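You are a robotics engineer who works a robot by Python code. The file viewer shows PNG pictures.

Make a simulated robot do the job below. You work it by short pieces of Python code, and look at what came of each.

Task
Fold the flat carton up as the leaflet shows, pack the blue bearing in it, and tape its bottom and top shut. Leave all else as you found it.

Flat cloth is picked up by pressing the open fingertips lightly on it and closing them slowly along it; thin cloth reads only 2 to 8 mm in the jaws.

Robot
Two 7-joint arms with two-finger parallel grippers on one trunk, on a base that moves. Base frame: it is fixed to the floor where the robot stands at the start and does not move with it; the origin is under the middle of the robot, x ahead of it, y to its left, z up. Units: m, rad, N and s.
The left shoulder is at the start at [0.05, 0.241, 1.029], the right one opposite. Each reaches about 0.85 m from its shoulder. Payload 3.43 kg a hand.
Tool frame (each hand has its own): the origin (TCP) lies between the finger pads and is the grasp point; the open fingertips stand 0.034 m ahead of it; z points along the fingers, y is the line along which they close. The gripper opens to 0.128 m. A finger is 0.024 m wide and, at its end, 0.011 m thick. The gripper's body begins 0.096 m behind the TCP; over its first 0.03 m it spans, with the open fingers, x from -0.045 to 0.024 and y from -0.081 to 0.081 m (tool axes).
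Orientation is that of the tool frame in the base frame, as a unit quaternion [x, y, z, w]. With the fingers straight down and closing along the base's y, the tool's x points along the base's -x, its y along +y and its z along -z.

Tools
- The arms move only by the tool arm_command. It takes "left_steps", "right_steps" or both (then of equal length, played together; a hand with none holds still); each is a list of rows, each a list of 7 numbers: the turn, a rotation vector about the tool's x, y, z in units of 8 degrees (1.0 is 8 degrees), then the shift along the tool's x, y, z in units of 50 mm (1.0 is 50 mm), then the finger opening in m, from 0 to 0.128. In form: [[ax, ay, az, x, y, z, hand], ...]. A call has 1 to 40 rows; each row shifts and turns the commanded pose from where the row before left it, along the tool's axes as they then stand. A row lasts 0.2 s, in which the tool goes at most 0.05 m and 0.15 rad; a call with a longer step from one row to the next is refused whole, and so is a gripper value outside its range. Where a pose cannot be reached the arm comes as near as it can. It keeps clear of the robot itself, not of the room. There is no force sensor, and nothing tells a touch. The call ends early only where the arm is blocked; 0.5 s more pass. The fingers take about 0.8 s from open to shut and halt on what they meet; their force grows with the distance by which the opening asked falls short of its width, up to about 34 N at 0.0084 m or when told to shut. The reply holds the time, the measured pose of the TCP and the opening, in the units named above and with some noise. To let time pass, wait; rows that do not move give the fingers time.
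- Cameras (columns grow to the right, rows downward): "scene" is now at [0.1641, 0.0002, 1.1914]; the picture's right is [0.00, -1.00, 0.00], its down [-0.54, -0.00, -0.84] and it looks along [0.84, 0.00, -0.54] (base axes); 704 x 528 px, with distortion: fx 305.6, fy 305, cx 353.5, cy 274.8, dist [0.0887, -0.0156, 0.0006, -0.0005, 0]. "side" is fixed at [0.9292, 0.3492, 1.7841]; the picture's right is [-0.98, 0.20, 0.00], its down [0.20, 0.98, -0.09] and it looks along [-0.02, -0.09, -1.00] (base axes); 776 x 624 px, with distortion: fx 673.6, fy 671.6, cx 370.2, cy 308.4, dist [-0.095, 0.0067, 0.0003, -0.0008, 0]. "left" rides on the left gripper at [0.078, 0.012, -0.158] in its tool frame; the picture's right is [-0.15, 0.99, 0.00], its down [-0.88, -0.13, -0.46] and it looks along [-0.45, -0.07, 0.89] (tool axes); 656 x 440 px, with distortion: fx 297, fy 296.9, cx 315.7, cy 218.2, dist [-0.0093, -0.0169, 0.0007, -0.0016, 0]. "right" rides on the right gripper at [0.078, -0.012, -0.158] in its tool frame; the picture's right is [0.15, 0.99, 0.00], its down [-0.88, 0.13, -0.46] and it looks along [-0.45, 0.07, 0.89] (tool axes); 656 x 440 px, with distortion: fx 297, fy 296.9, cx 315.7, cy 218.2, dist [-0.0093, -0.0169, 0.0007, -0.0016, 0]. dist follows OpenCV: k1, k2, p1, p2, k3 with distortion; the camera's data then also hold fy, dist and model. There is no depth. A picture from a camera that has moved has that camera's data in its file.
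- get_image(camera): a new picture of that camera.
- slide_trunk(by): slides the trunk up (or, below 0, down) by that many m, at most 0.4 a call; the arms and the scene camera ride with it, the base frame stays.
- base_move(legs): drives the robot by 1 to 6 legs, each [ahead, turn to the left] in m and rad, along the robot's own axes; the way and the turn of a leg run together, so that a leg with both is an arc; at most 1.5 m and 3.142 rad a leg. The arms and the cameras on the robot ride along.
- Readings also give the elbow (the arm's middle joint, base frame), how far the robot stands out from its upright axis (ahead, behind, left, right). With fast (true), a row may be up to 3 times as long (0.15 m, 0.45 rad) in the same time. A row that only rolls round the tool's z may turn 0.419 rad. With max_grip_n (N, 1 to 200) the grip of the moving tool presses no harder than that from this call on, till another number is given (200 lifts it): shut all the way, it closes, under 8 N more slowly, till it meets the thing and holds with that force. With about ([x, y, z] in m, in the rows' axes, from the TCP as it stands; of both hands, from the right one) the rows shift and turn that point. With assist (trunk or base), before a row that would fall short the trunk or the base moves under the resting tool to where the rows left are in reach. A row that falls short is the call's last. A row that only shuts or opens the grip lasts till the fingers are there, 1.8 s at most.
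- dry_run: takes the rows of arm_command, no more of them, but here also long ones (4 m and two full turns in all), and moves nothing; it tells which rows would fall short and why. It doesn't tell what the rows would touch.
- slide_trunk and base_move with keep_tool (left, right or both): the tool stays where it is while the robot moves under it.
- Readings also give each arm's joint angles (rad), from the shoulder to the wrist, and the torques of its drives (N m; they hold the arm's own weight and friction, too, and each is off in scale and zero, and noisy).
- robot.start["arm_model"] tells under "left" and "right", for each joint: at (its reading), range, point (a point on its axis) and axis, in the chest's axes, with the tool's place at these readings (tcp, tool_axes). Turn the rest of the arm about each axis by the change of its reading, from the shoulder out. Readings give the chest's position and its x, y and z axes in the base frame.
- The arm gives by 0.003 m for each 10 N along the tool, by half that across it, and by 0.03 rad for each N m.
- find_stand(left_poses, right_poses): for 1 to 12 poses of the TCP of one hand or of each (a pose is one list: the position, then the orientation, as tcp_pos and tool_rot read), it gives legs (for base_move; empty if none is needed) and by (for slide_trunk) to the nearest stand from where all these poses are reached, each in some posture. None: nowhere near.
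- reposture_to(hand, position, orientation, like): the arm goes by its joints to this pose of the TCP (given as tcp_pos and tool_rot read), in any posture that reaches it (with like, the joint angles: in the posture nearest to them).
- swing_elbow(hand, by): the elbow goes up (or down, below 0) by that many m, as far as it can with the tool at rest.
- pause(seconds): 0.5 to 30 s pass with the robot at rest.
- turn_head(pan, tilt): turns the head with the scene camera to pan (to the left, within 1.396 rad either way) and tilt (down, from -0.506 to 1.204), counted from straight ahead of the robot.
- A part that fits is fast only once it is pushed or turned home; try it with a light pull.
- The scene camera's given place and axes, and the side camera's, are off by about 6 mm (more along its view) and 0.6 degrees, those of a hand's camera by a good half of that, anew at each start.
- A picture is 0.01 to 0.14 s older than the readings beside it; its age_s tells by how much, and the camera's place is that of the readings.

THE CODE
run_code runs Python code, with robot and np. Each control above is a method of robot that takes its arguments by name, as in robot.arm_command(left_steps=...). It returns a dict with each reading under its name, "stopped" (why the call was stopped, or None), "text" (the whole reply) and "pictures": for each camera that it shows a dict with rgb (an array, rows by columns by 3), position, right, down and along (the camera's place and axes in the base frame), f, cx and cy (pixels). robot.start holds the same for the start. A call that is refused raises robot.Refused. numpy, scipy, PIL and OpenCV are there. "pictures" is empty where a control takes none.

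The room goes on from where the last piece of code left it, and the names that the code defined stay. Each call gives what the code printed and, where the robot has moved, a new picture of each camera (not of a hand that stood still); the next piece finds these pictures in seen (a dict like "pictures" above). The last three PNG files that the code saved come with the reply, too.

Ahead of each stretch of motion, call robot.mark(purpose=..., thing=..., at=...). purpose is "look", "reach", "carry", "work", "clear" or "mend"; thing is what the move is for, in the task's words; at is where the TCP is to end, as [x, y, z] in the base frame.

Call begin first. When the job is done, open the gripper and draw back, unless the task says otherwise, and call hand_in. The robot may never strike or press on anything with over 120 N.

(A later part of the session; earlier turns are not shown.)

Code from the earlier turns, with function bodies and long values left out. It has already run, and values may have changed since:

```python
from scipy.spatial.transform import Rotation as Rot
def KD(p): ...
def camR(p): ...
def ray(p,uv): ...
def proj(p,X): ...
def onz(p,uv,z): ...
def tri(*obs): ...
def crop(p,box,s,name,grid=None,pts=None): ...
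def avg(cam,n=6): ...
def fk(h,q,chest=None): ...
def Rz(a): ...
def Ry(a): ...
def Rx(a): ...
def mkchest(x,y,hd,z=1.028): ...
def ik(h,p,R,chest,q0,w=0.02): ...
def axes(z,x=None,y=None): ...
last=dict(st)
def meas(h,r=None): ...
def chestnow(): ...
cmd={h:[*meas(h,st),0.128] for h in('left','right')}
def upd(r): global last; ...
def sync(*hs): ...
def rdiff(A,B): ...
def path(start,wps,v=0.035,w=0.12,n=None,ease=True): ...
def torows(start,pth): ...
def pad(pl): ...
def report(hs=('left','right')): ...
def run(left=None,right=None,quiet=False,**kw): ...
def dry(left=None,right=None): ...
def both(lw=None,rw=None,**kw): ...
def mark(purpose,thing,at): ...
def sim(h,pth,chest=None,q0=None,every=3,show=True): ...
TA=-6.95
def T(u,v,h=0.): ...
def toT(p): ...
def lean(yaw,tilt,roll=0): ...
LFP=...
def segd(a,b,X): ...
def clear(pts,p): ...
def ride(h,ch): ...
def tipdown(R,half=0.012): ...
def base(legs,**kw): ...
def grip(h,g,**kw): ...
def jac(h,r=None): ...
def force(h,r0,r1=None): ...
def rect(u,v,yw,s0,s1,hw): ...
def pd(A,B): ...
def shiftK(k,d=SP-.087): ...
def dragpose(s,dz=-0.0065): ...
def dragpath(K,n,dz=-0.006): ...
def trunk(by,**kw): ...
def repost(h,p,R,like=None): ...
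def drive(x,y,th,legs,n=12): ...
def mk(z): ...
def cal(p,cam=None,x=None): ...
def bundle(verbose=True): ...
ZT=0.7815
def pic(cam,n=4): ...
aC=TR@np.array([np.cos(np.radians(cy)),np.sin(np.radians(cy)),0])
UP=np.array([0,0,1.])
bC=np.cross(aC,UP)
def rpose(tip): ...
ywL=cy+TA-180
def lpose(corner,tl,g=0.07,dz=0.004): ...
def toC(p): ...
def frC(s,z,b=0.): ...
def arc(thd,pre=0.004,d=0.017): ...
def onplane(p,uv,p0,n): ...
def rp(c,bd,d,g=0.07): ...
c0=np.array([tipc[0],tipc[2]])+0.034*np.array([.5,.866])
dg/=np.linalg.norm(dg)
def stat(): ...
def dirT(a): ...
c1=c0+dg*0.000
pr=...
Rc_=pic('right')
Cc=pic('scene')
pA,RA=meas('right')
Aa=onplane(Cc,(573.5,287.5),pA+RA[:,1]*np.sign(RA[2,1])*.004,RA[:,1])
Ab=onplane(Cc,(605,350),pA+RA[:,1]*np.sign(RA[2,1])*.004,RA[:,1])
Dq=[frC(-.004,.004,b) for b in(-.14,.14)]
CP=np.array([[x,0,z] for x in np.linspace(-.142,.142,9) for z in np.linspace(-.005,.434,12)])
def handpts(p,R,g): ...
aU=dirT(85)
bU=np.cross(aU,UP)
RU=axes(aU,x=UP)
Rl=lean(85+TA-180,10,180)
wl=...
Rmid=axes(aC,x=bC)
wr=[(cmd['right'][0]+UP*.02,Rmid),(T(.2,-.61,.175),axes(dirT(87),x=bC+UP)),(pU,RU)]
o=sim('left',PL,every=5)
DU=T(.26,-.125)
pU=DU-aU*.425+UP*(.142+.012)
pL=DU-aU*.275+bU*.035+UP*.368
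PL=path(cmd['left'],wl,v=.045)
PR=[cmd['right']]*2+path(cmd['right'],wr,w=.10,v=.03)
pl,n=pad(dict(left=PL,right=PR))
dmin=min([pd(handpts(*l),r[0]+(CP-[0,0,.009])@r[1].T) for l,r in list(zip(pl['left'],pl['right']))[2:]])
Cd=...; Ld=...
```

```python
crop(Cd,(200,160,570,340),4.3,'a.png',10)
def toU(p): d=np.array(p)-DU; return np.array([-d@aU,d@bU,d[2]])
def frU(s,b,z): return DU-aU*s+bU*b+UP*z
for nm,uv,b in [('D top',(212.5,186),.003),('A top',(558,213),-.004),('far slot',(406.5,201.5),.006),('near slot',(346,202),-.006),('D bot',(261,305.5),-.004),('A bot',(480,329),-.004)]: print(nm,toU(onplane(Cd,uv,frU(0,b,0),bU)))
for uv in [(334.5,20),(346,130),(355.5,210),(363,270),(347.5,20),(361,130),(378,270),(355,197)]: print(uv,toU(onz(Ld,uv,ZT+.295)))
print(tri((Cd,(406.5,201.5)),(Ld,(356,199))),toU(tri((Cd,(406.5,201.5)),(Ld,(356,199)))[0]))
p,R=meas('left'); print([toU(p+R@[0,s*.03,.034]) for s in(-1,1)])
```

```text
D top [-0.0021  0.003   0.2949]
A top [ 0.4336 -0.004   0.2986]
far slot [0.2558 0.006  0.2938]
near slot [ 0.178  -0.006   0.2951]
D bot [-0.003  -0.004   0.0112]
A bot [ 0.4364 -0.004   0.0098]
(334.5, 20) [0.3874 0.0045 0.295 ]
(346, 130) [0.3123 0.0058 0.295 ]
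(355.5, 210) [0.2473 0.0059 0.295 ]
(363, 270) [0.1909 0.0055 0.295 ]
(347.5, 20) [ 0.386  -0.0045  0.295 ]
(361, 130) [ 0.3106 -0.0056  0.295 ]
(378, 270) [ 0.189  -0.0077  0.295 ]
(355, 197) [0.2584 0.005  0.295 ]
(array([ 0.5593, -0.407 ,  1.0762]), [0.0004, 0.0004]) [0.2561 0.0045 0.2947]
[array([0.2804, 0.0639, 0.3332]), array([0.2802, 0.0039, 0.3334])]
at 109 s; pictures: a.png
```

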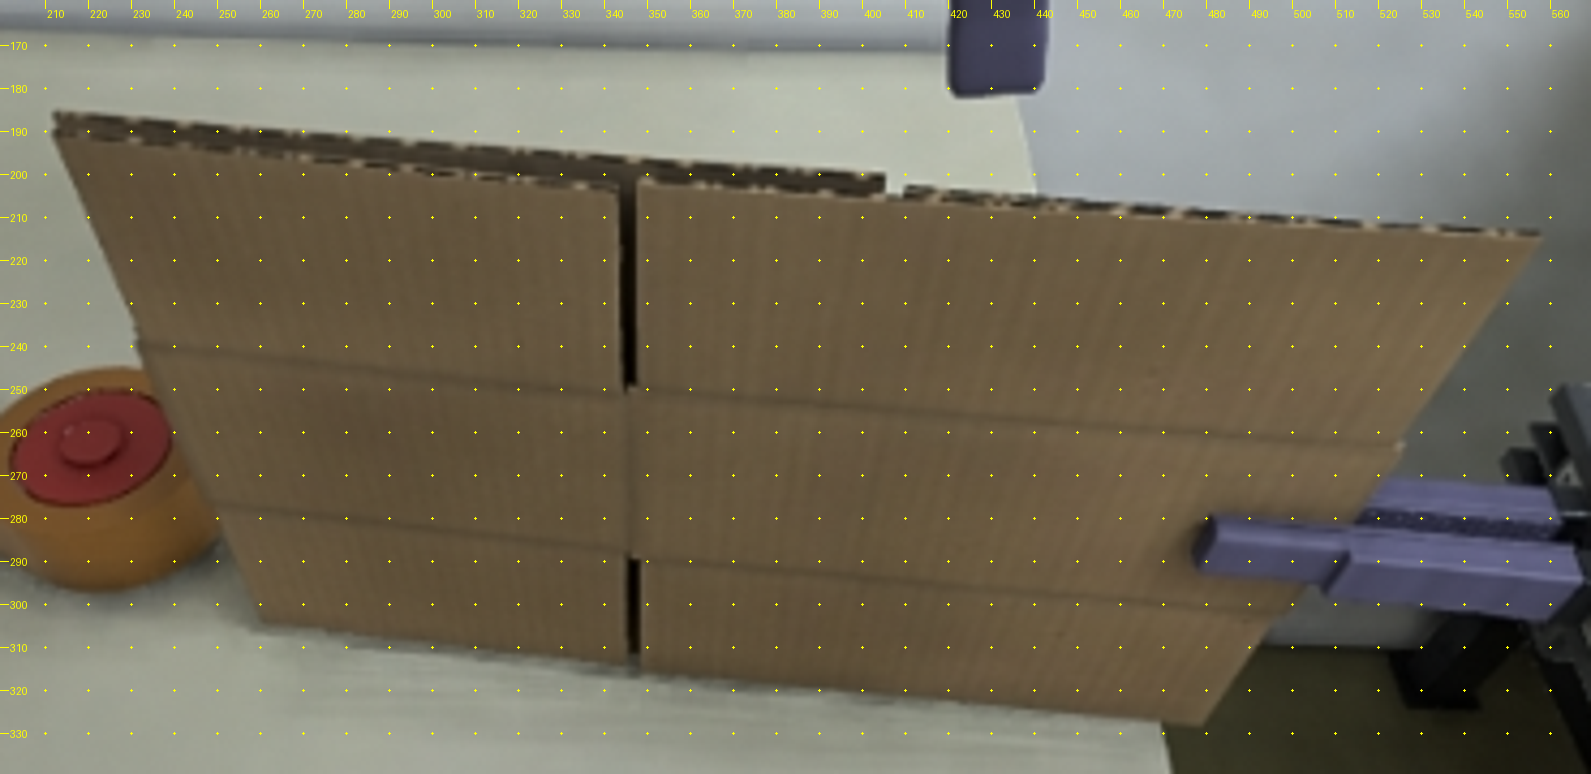

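```python
def lU(s,b,z,g=.03,R=None):
    R=Rl if R is None else R; return [frU(s,b,z)-R[:,2]*.034,R,g]     # middle between the fingertips
ZTOP=0.2845
pl=both([lU(.284,.042,ZTOP+.02),lU(.286,.042,ZTOP-.022)],[(pU-UP*.0105,RU)],v=.02)
pl['left']+=path(pl['left'][-1],[lU(.286,.006,ZTOP-.022)],n=5)
if dry(**pl):
    mark('work','flat carton',pl['left'][-1][0]); run(**pl)
    Le=pic('left');Ce=pic('scene'); crop(Le,(220,0,450,300),4.5,'a.png',10); crop(Ce,(200,160,570,340),4.3,'b.png',10)
```

```text
dry 11 rows: every row is in reach
t 111.8 chest [0.1016, -0.2946, 1.1905]
left p [ 0.5583 -0.4306  1.0779] err mm [2.5 0.2 0.4] rot err [-0.  -0.5  0.1] open 0.029 
   q [1.707, -0.016, -1.358, 1.204, -1.452, 1.653, -0.433] elbow [0.4742, -0.1142, 1.2368] tau [9.52, 0.2, 6.45, 0.78, 2.32, 0.57, -0.1]
right p [ 0.5175 -0.5693  0.9248] err mm [-2.5  2.  -0.2] rot err [-0.  -1.4  2. ] open 0.0082 
   q [0.747, 1.086, -1.264, 1.295, -0.101, 1.316, -2.128] elbow [0.2173, -0.8154, 1.0748] tau [7.59, 6.35, 9.44, 0.09, 3.81, -1.89, 0.53]
at 112 s; pictures: scene, right, left, side, a.png, b.png
```

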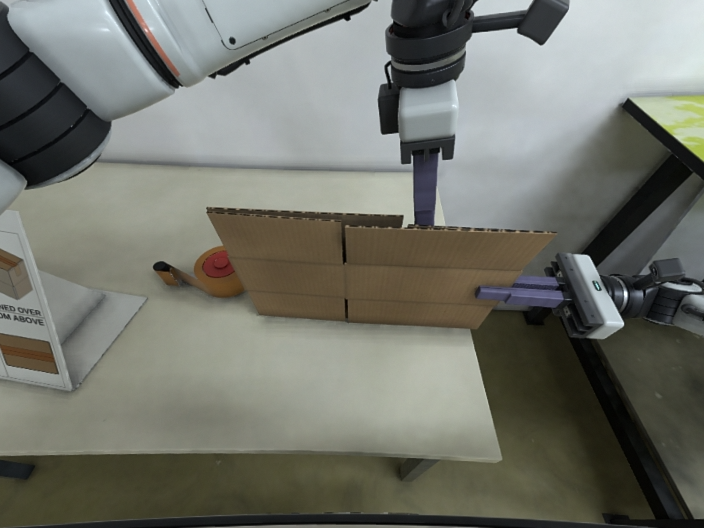

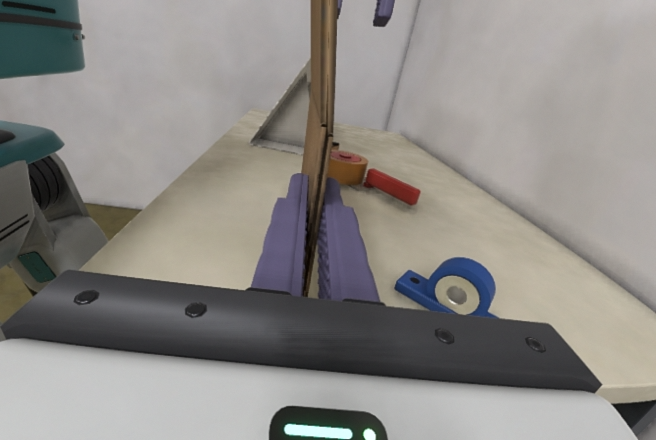

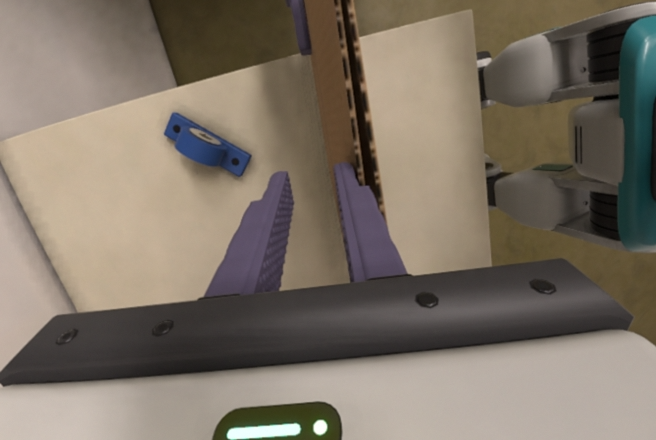

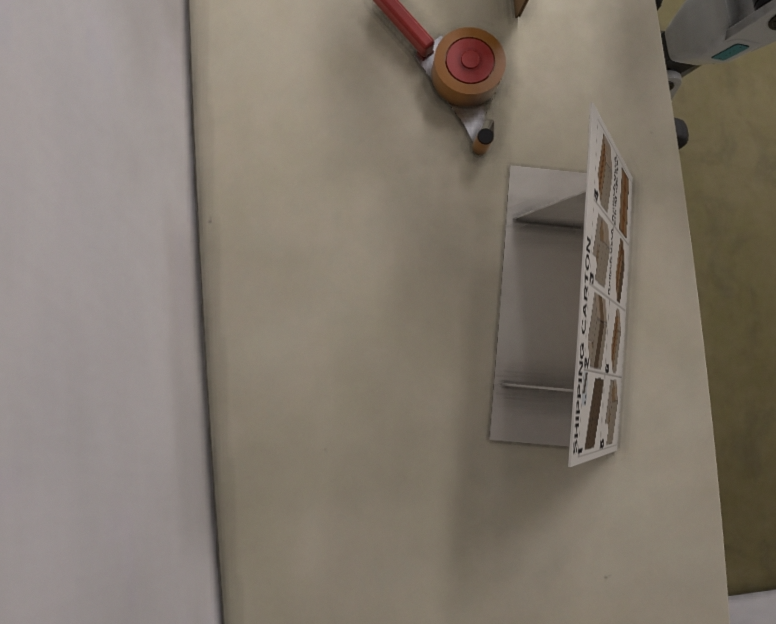

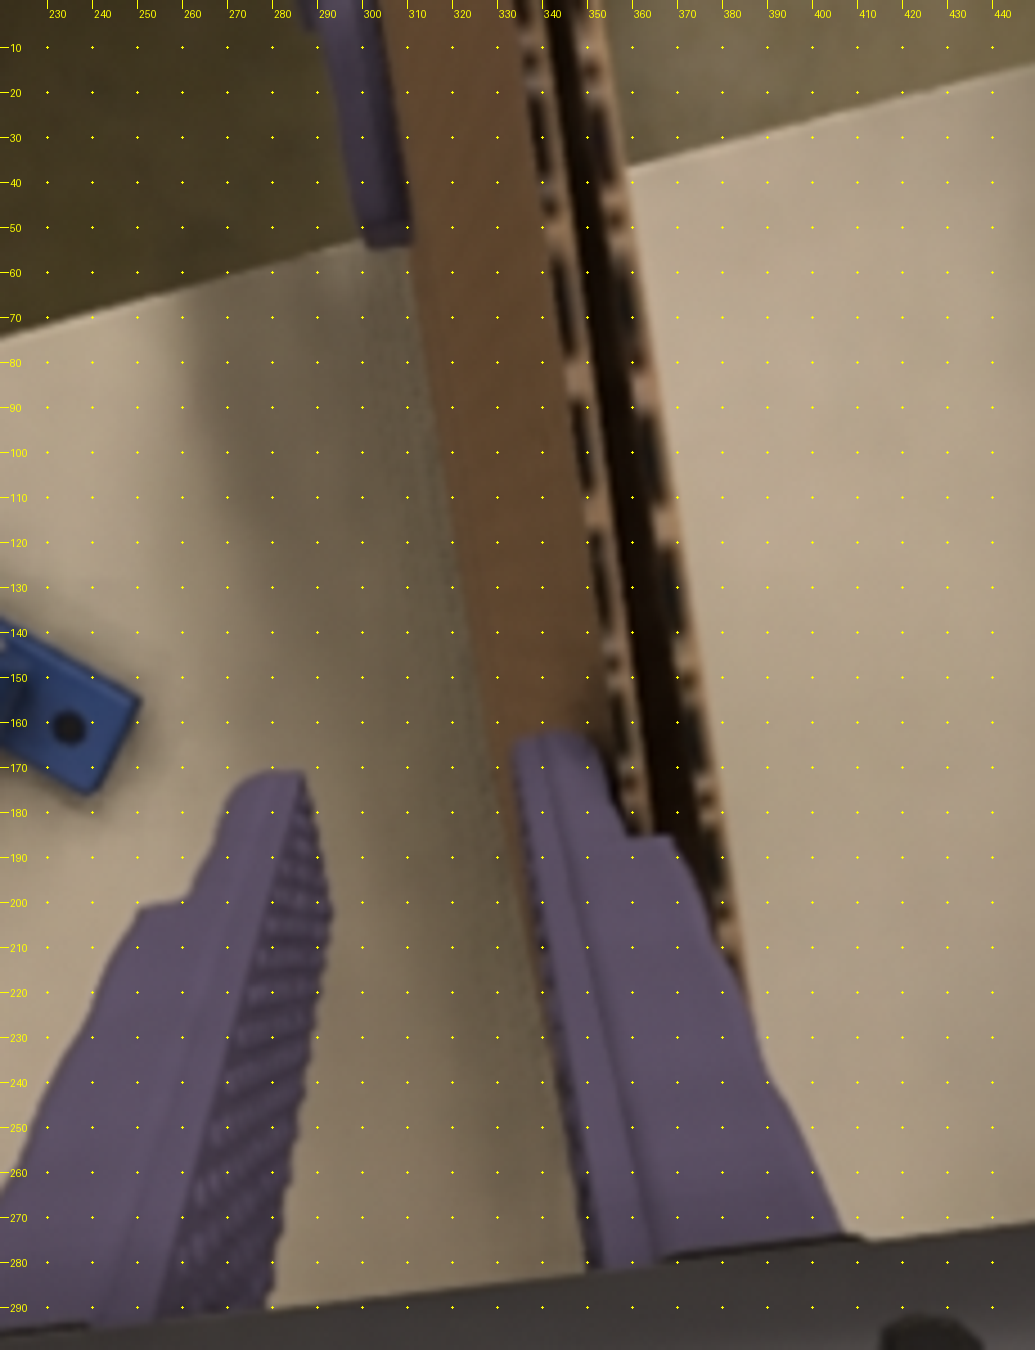

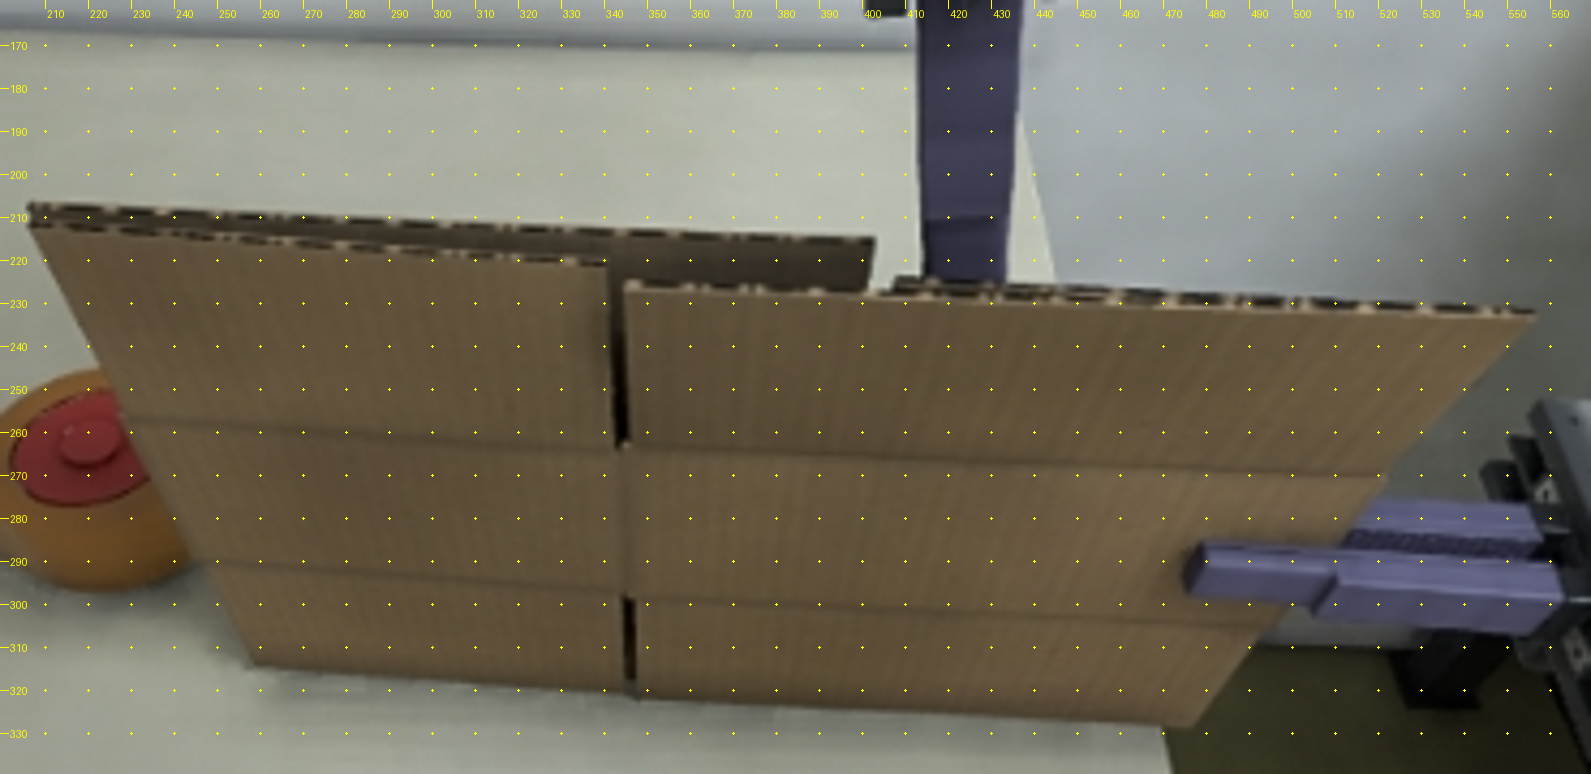

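```python
Re=pic('right'); crop(Re,(280,0,420,140),8,'a.png',10)
for nm,uv in [('far major end',(403,215)),('far major D',(206,207)),('far minor',(407.5,224)),('near major',(345,225.5)),('near minor',(340.5,221)),('A',(556,232))]: print(nm,toU(onz(Ce,uv,ZT+ZTOP)),toU(onplane(Ce,uv,frU({'far major end':.2545,'far major D':0,'far minor':.261,'near major':.181,'near minor':.175,'A':.434}[nm],0,0),aU)))
p,R=meas('left'); g=last['left_opening']; print([toU(p+R@[0,s*g/2,.034]) for s in(-1,1)])
for uv in [(346,100),(355,160),(372,100)]: print(toU(onz(Le,uv,ZT+ZTOP)))
```

```text
far major end [ 0.253  -0.0101  0.2845] [0.2545 0.0068 0.2703]
far major D [-0.0022 -0.0276  0.2845] [ 0.     -0.0305  0.2871]
far minor [ 0.259  -0.0266  0.2845] [ 0.261  -0.009   0.2689]
near major [ 0.1809 -0.0387  0.2845] [ 0.181  -0.0391  0.2848]
near minor [ 0.1741 -0.0311  0.2845] [ 0.175  -0.0362  0.2891]
A [ 0.4339 -0.0219  0.2845] [ 0.434  -0.0217  0.2843]
[array([0.2852, 0.0232, 0.263 ]), array([ 0.2852, -0.0058,  0.2628])]
[ 0.3355 -0.0181  0.2845]
[ 0.3018 -0.0194  0.2845]
[ 0.3334 -0.0324  0.2845]
at 112 s; pictures: a.png
```

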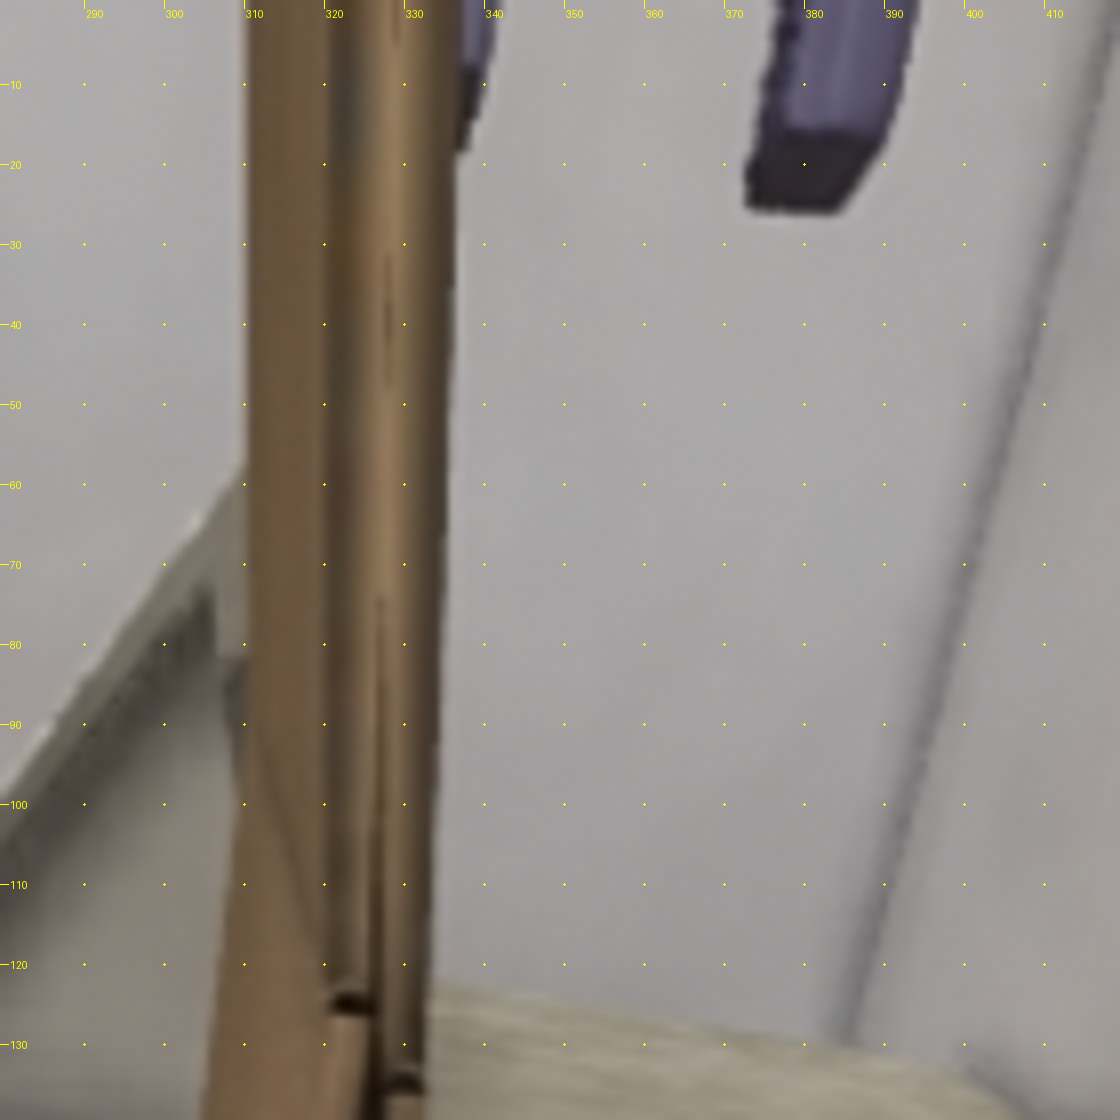

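```python
run(left=path(cmd['left'],[lU(.284,-.010,ZTOP-.019)],n=3))
Cf=pic('scene'); crop(Cf,(190,180,570,340),4.2,'a.png',10); report(['right'])
```

```text
t 112.7 chest [0.1016, -0.2945, 1.1905]
left p [ 0.5424 -0.4256  1.0797] err mm [ 1.8 -0.1 -0.8] rot err [-0.4 -0.8  0.3] open 0.0289 
   q [1.707, 0.012, -1.351, 1.292, -1.447, 1.649, -0.372] elbow [0.4783, -0.1059, 1.236] tau [10.24, 1.53, 7.53, 1.29, 2.97, 1.3, -0.11]
right p [ 0.5153 -0.5653  0.926 ] err mm [-4.7  6.   1. ] rot err [ 0.1 -2.   2.9] open 0.0096 
   q [0.749, 1.082, -1.262, 1.297, -0.106, 1.325, -2.133] elbow [0.2192, -0.8115, 1.0749] tau [7.1, 7.14, 8.73, -2.42, 3.58, -3.26, 0.75]
at 113 s; pictures: scene, right, left, side, a.png
```

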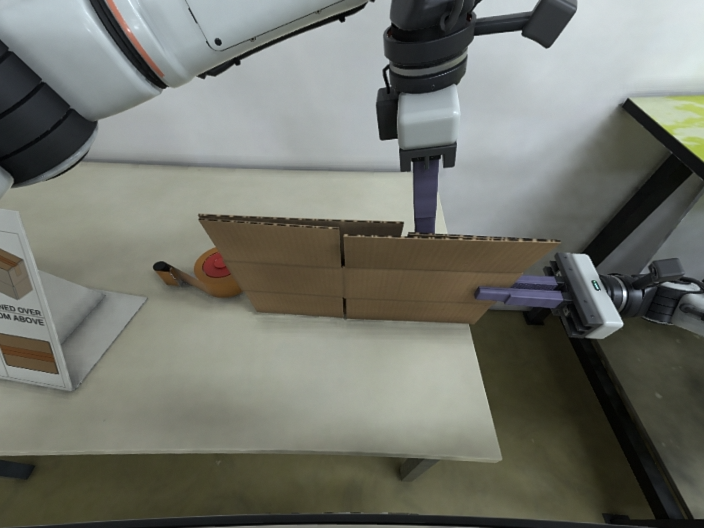

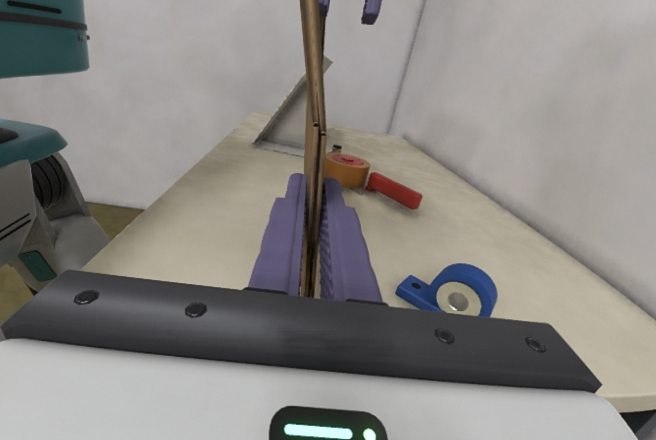

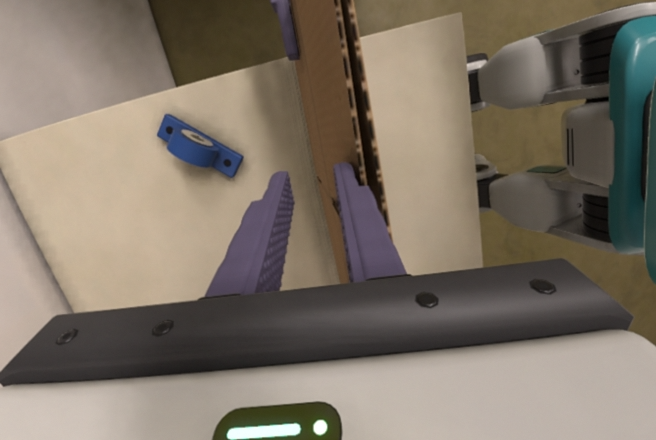

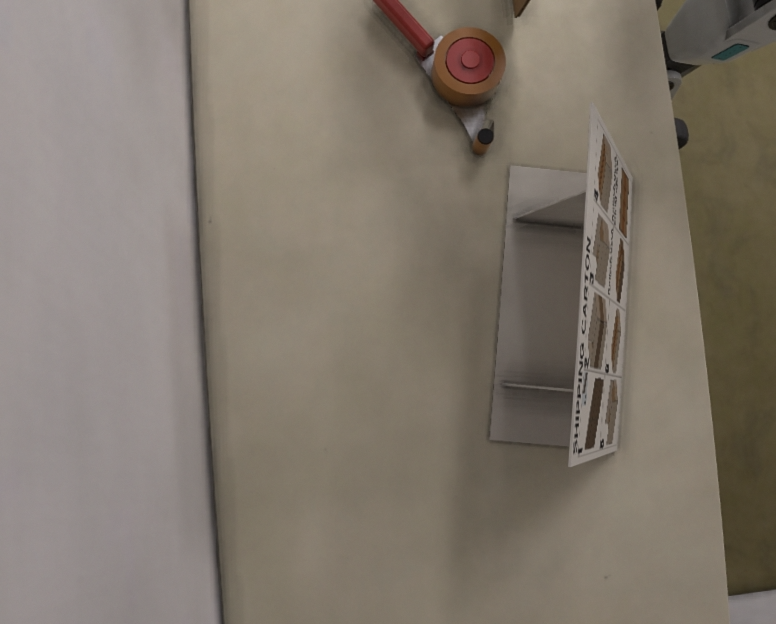

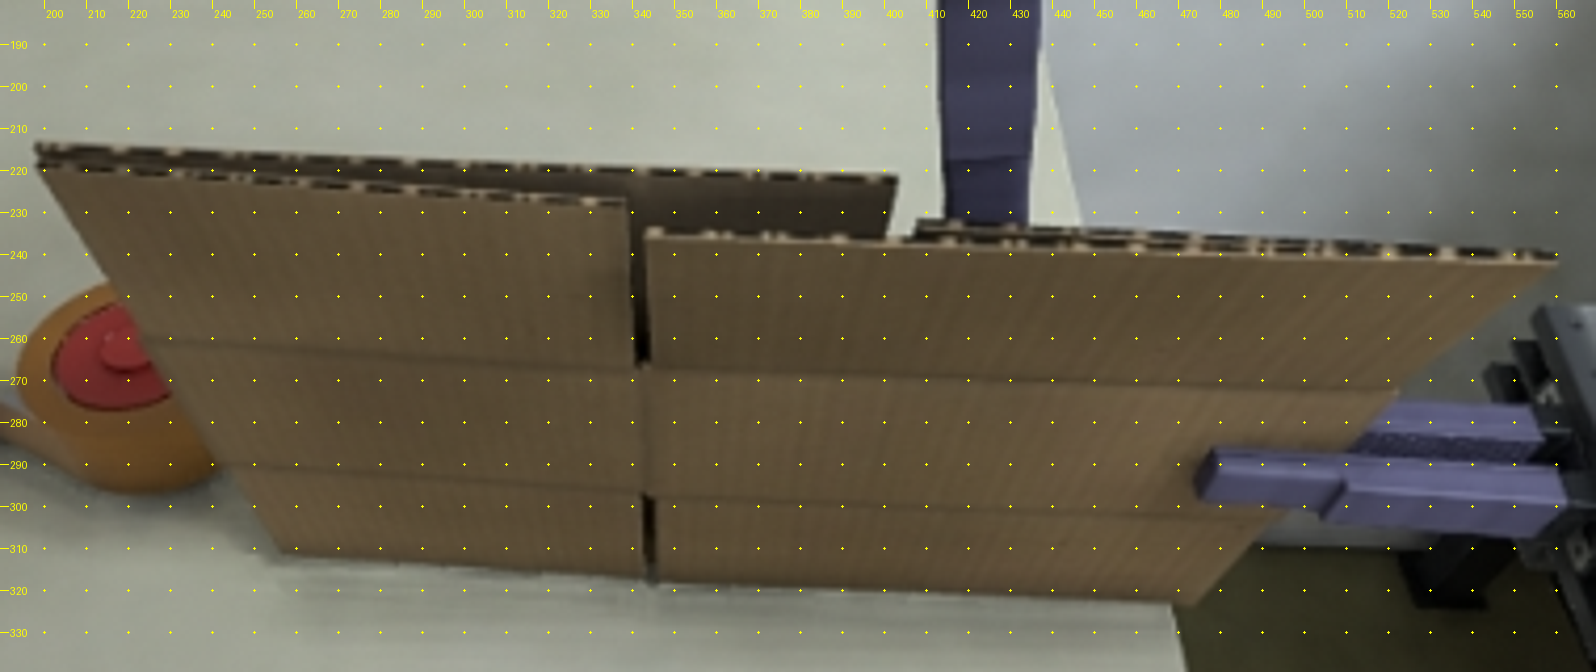

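```python
Rl2=Rot.from_rotvec(aU*np.radians(-9)).as_matrix()@Rl; print('finger dir b',Rl2[:,2]@bU)
pl=dict(right=[[cmd['right'][0]-UP*.002,RU,0],[cmd['right'][0]-UP*.0045,RU,0]],left=[cmd['left']]+path(cmd['left'],[lU(.282,-.014,ZTOP-.015,R=Rl2),lU(.281,-.022,ZTOP-.016,R=Rl2)],n=4))
if Rl2[:,2]@bU>0 and dry(**pl):
    run(**pl); Cf=pic('scene'); crop(Cf,(330,200,480,280),10,'a.png',10); Lf=pic('left'); crop(Lf,(250,100,450,300),5,'b.png',10)
```

```text
finger dir b 0.15405787400993654
dry 5 rows: every row is in reach
t 114.1 chest [0.1016, -0.2945, 1.1905]
left p [ 0.5283 -0.4209  1.0819] err mm [ 3.9 -1.9 -1.2] rot err [-0.8 -0.9  0.6] open 0.029 
   q [1.728, 0.094, -1.37, 1.546, -1.55, 1.573, -0.222] elbow [0.4785, -0.0792, 1.2453] tau [8.95, 1.33, 7.49, 0.76, 2.91, 1.3, -0.19]
right p [ 0.5158 -0.5665  0.9214] err mm [-4.2  4.8  0.9] rot err [-0.3 -2.   3. ] open 0.0117 
   q [0.745, 1.073, -1.264, 1.285, -0.113, 1.326, -2.14] elbow [0.2198, -0.8122, 1.0752] tau [7.67, 8.19, 8.85, -2.25, 3.98, -3.19, 0.82]
at 114 s; pictures: scene, right, left, side, a.png, b.png
```

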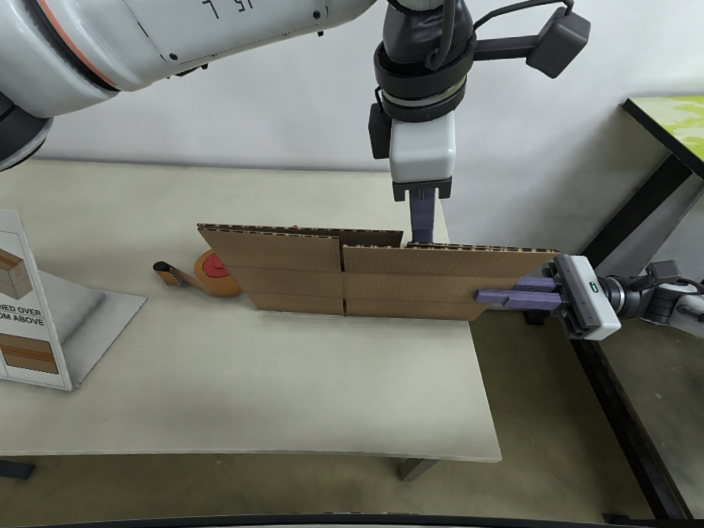

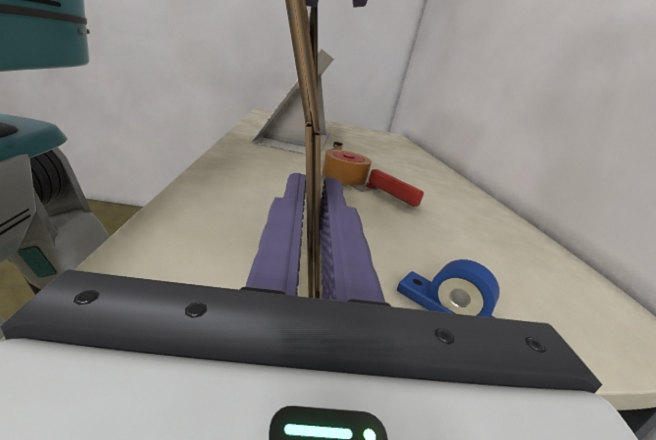

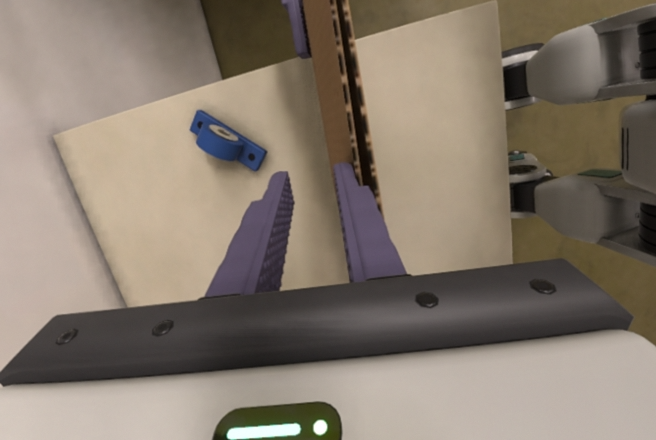

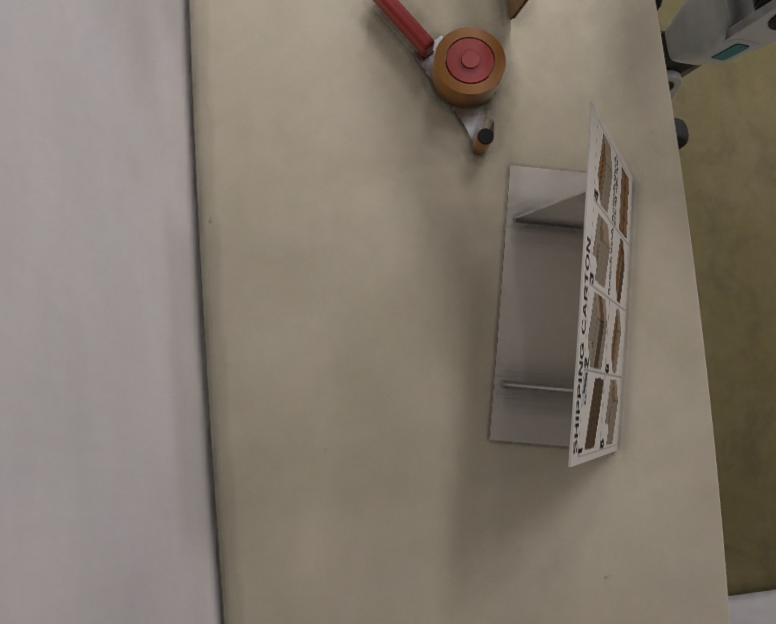

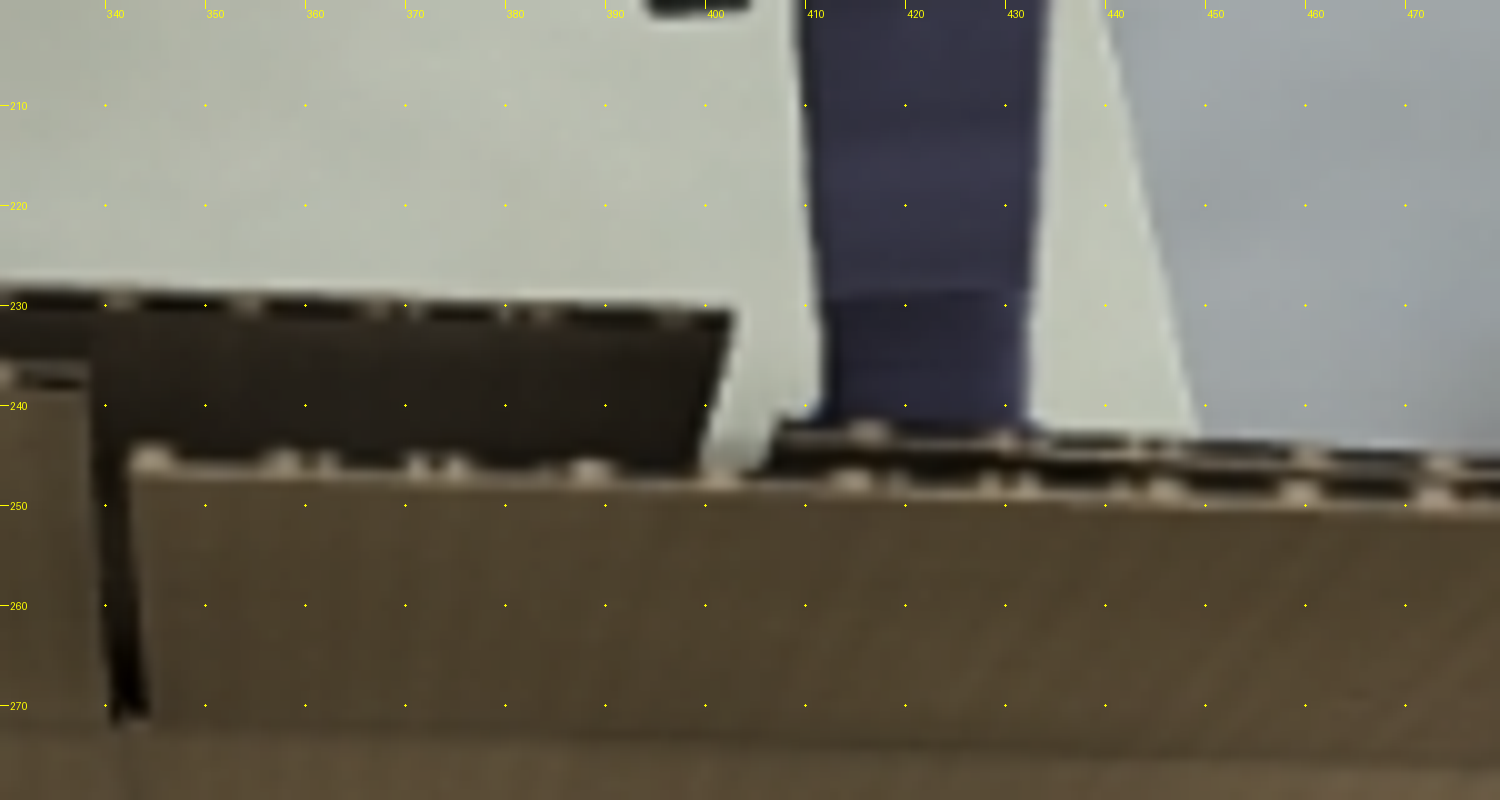

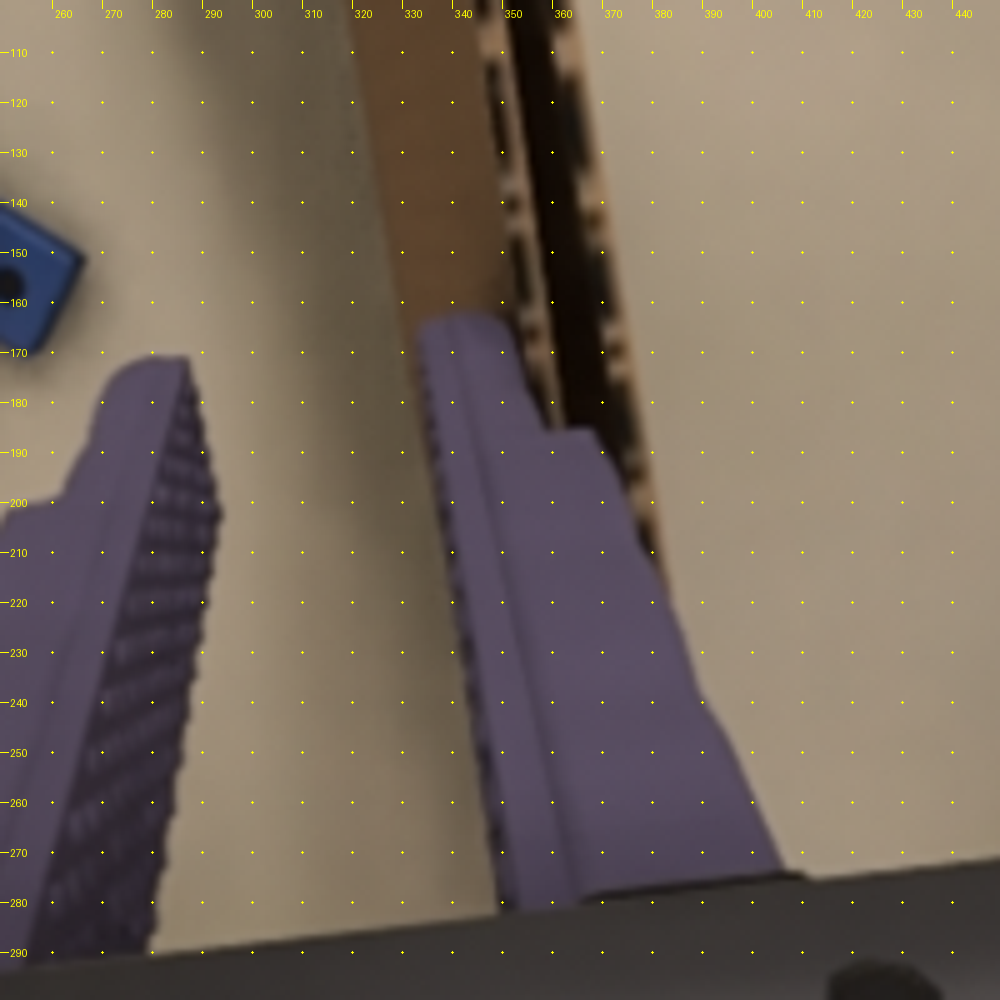

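```python
Rf=pic('right',6); crop(Rf,(275,0,385,140),9,'a.png',10)
p,R=meas('left'); g=last['left_opening']
tips=np.array([p+R@[sx*.012,sy*(g/2+t),.034] for sy in(-1,1) for sx in(-1,1) for t in(0,.011)]); print(np.c_[np.array([toU(x) for x in tips]),proj(Rf,tips)])
for nm,uv,z in [('far major outer',(403,230.3),.279),('far minor outer',(407,241.2),.272),('near major inner',(343,244.3),.274),('D',(197,223.5),.279)]: print(nm,toU(onz(Cf,uv,ZT+z)))
print(toU(onplane(Cf,(258,309),frU(0,0,0),UP)),toU(onplane(Cf,(470,321),frU(0,0,0),UP)))
```

```text
[[  0.2703  -0.0026   0.2678 352.8401  10.6422]
 [  0.2702   0.0083   0.2698 365.6616  10.7956]
 [  0.2939  -0.0031   0.2722 355.4295  -1.3415]
 [  0.2938   0.0078   0.2741 369.5119  -1.1685]
 [  0.2707  -0.0311   0.2628 319.1219  10.3477]
 [  0.2708  -0.0419   0.2609 306.3753  10.276 ]
 [  0.2943  -0.0316   0.2671 318.3961  -1.6457]
 [  0.2944  -0.0424   0.2652 304.4002  -1.7061]]
far major outer [ 0.2541 -0.0328  0.279 ]
far minor outer [ 0.2603 -0.0445  0.272 ]
near major inner [ 0.1813 -0.0615  0.274 ]
D [-0.005  -0.0536  0.279 ]
[-0.0112 -0.0064  0.    ] [0.4232 0.0178 0.    ]
at 114 s; pictures: a.png
```

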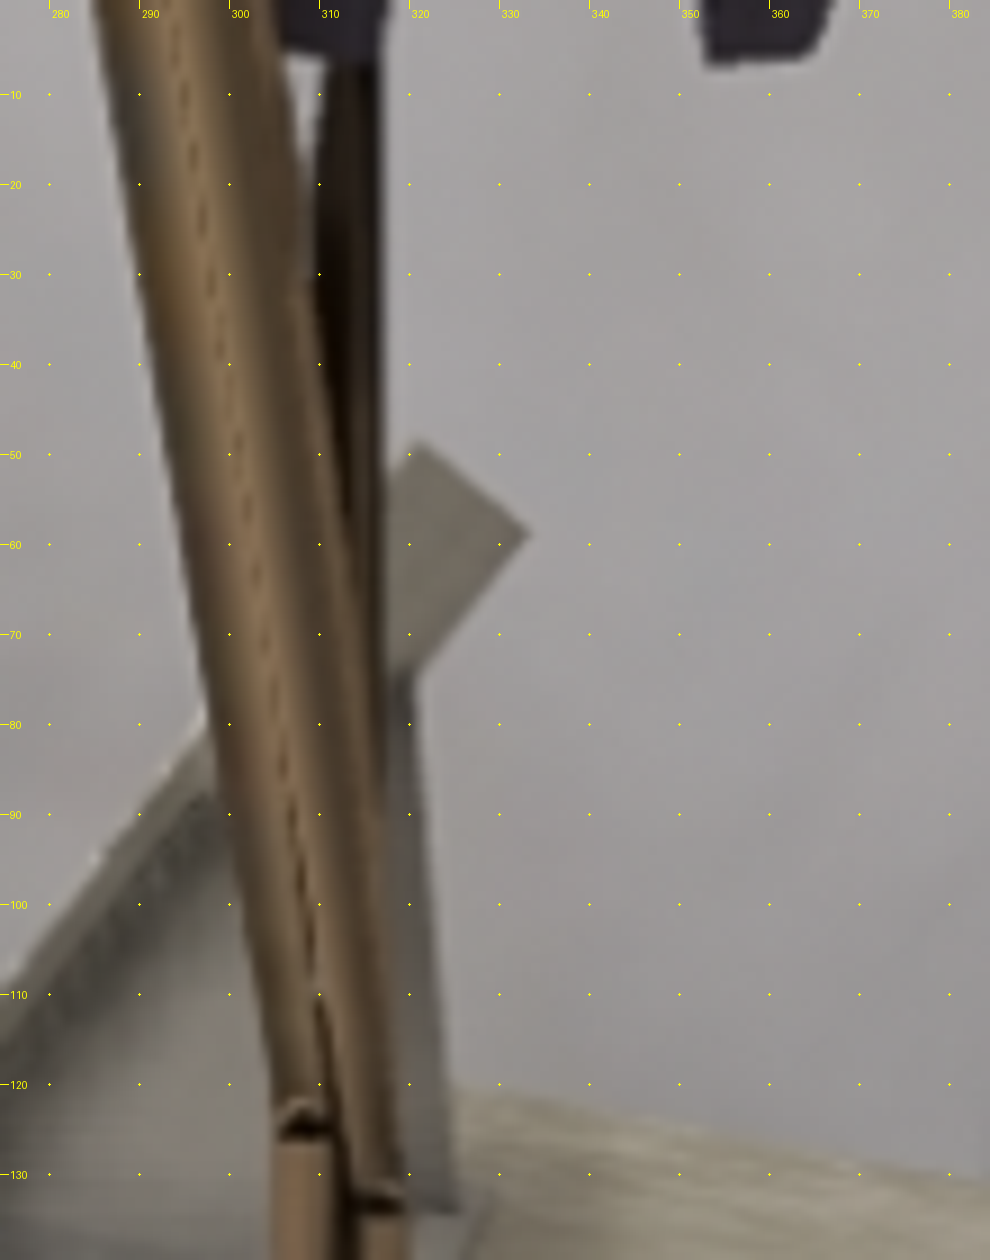

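```python
pl=dict(right=[[cmd['right'][0]-UP*.003,RU,0],[cmd['right'][0]-UP*.007,RU,0]],left=[lU(.281,-.022,ZTOP-.018,R=Rl2),lU(.281,-.022,ZTOP-.020,R=Rl2)]+[lU(.281,-.022-.004*i,ZTOP-.020-.001*i,R=Rl2) for i in(1,2,3)])
run(**pl); Rf=pic('right',6); crop(Rf,(265,0,375,140),9,'a.png',10); Cf=pic('scene'); crop(Cf,(330,210,480,290),10,'b.png',10)
```

```text
t 115.4 chest [0.1011, -0.2938, 1.1907]
left p [ 0.5162 -0.4186  1.0778] err mm [ 3.6 -2.   1.7] rot err [-0.7 -0.9  0.6] open 0.0288 
   q [1.719, 0.103, -1.374, 1.597, -1.555, 1.567, -0.182] elbow [0.4806, -0.0739, 1.2442] tau [8.23, 0.35, 6.48, 1.64, 3.45, 0.98, -0.09]
right p [ 0.5137 -0.5659  0.9171] err mm [-6.3  5.4  3.6] rot err [-0.4 -2.3  3.5] open 0.0129 
   q [0.742, 1.059, -1.265, 1.264, -0.119, 1.342, -2.15] elbow [0.2213, -0.8092, 1.071] tau [6.8, 7.78, 7.53, -4.72, 3.03, -5.49, 0.86]
at 115 s; pictures: scene, right, left, side, a.png, b.png
```

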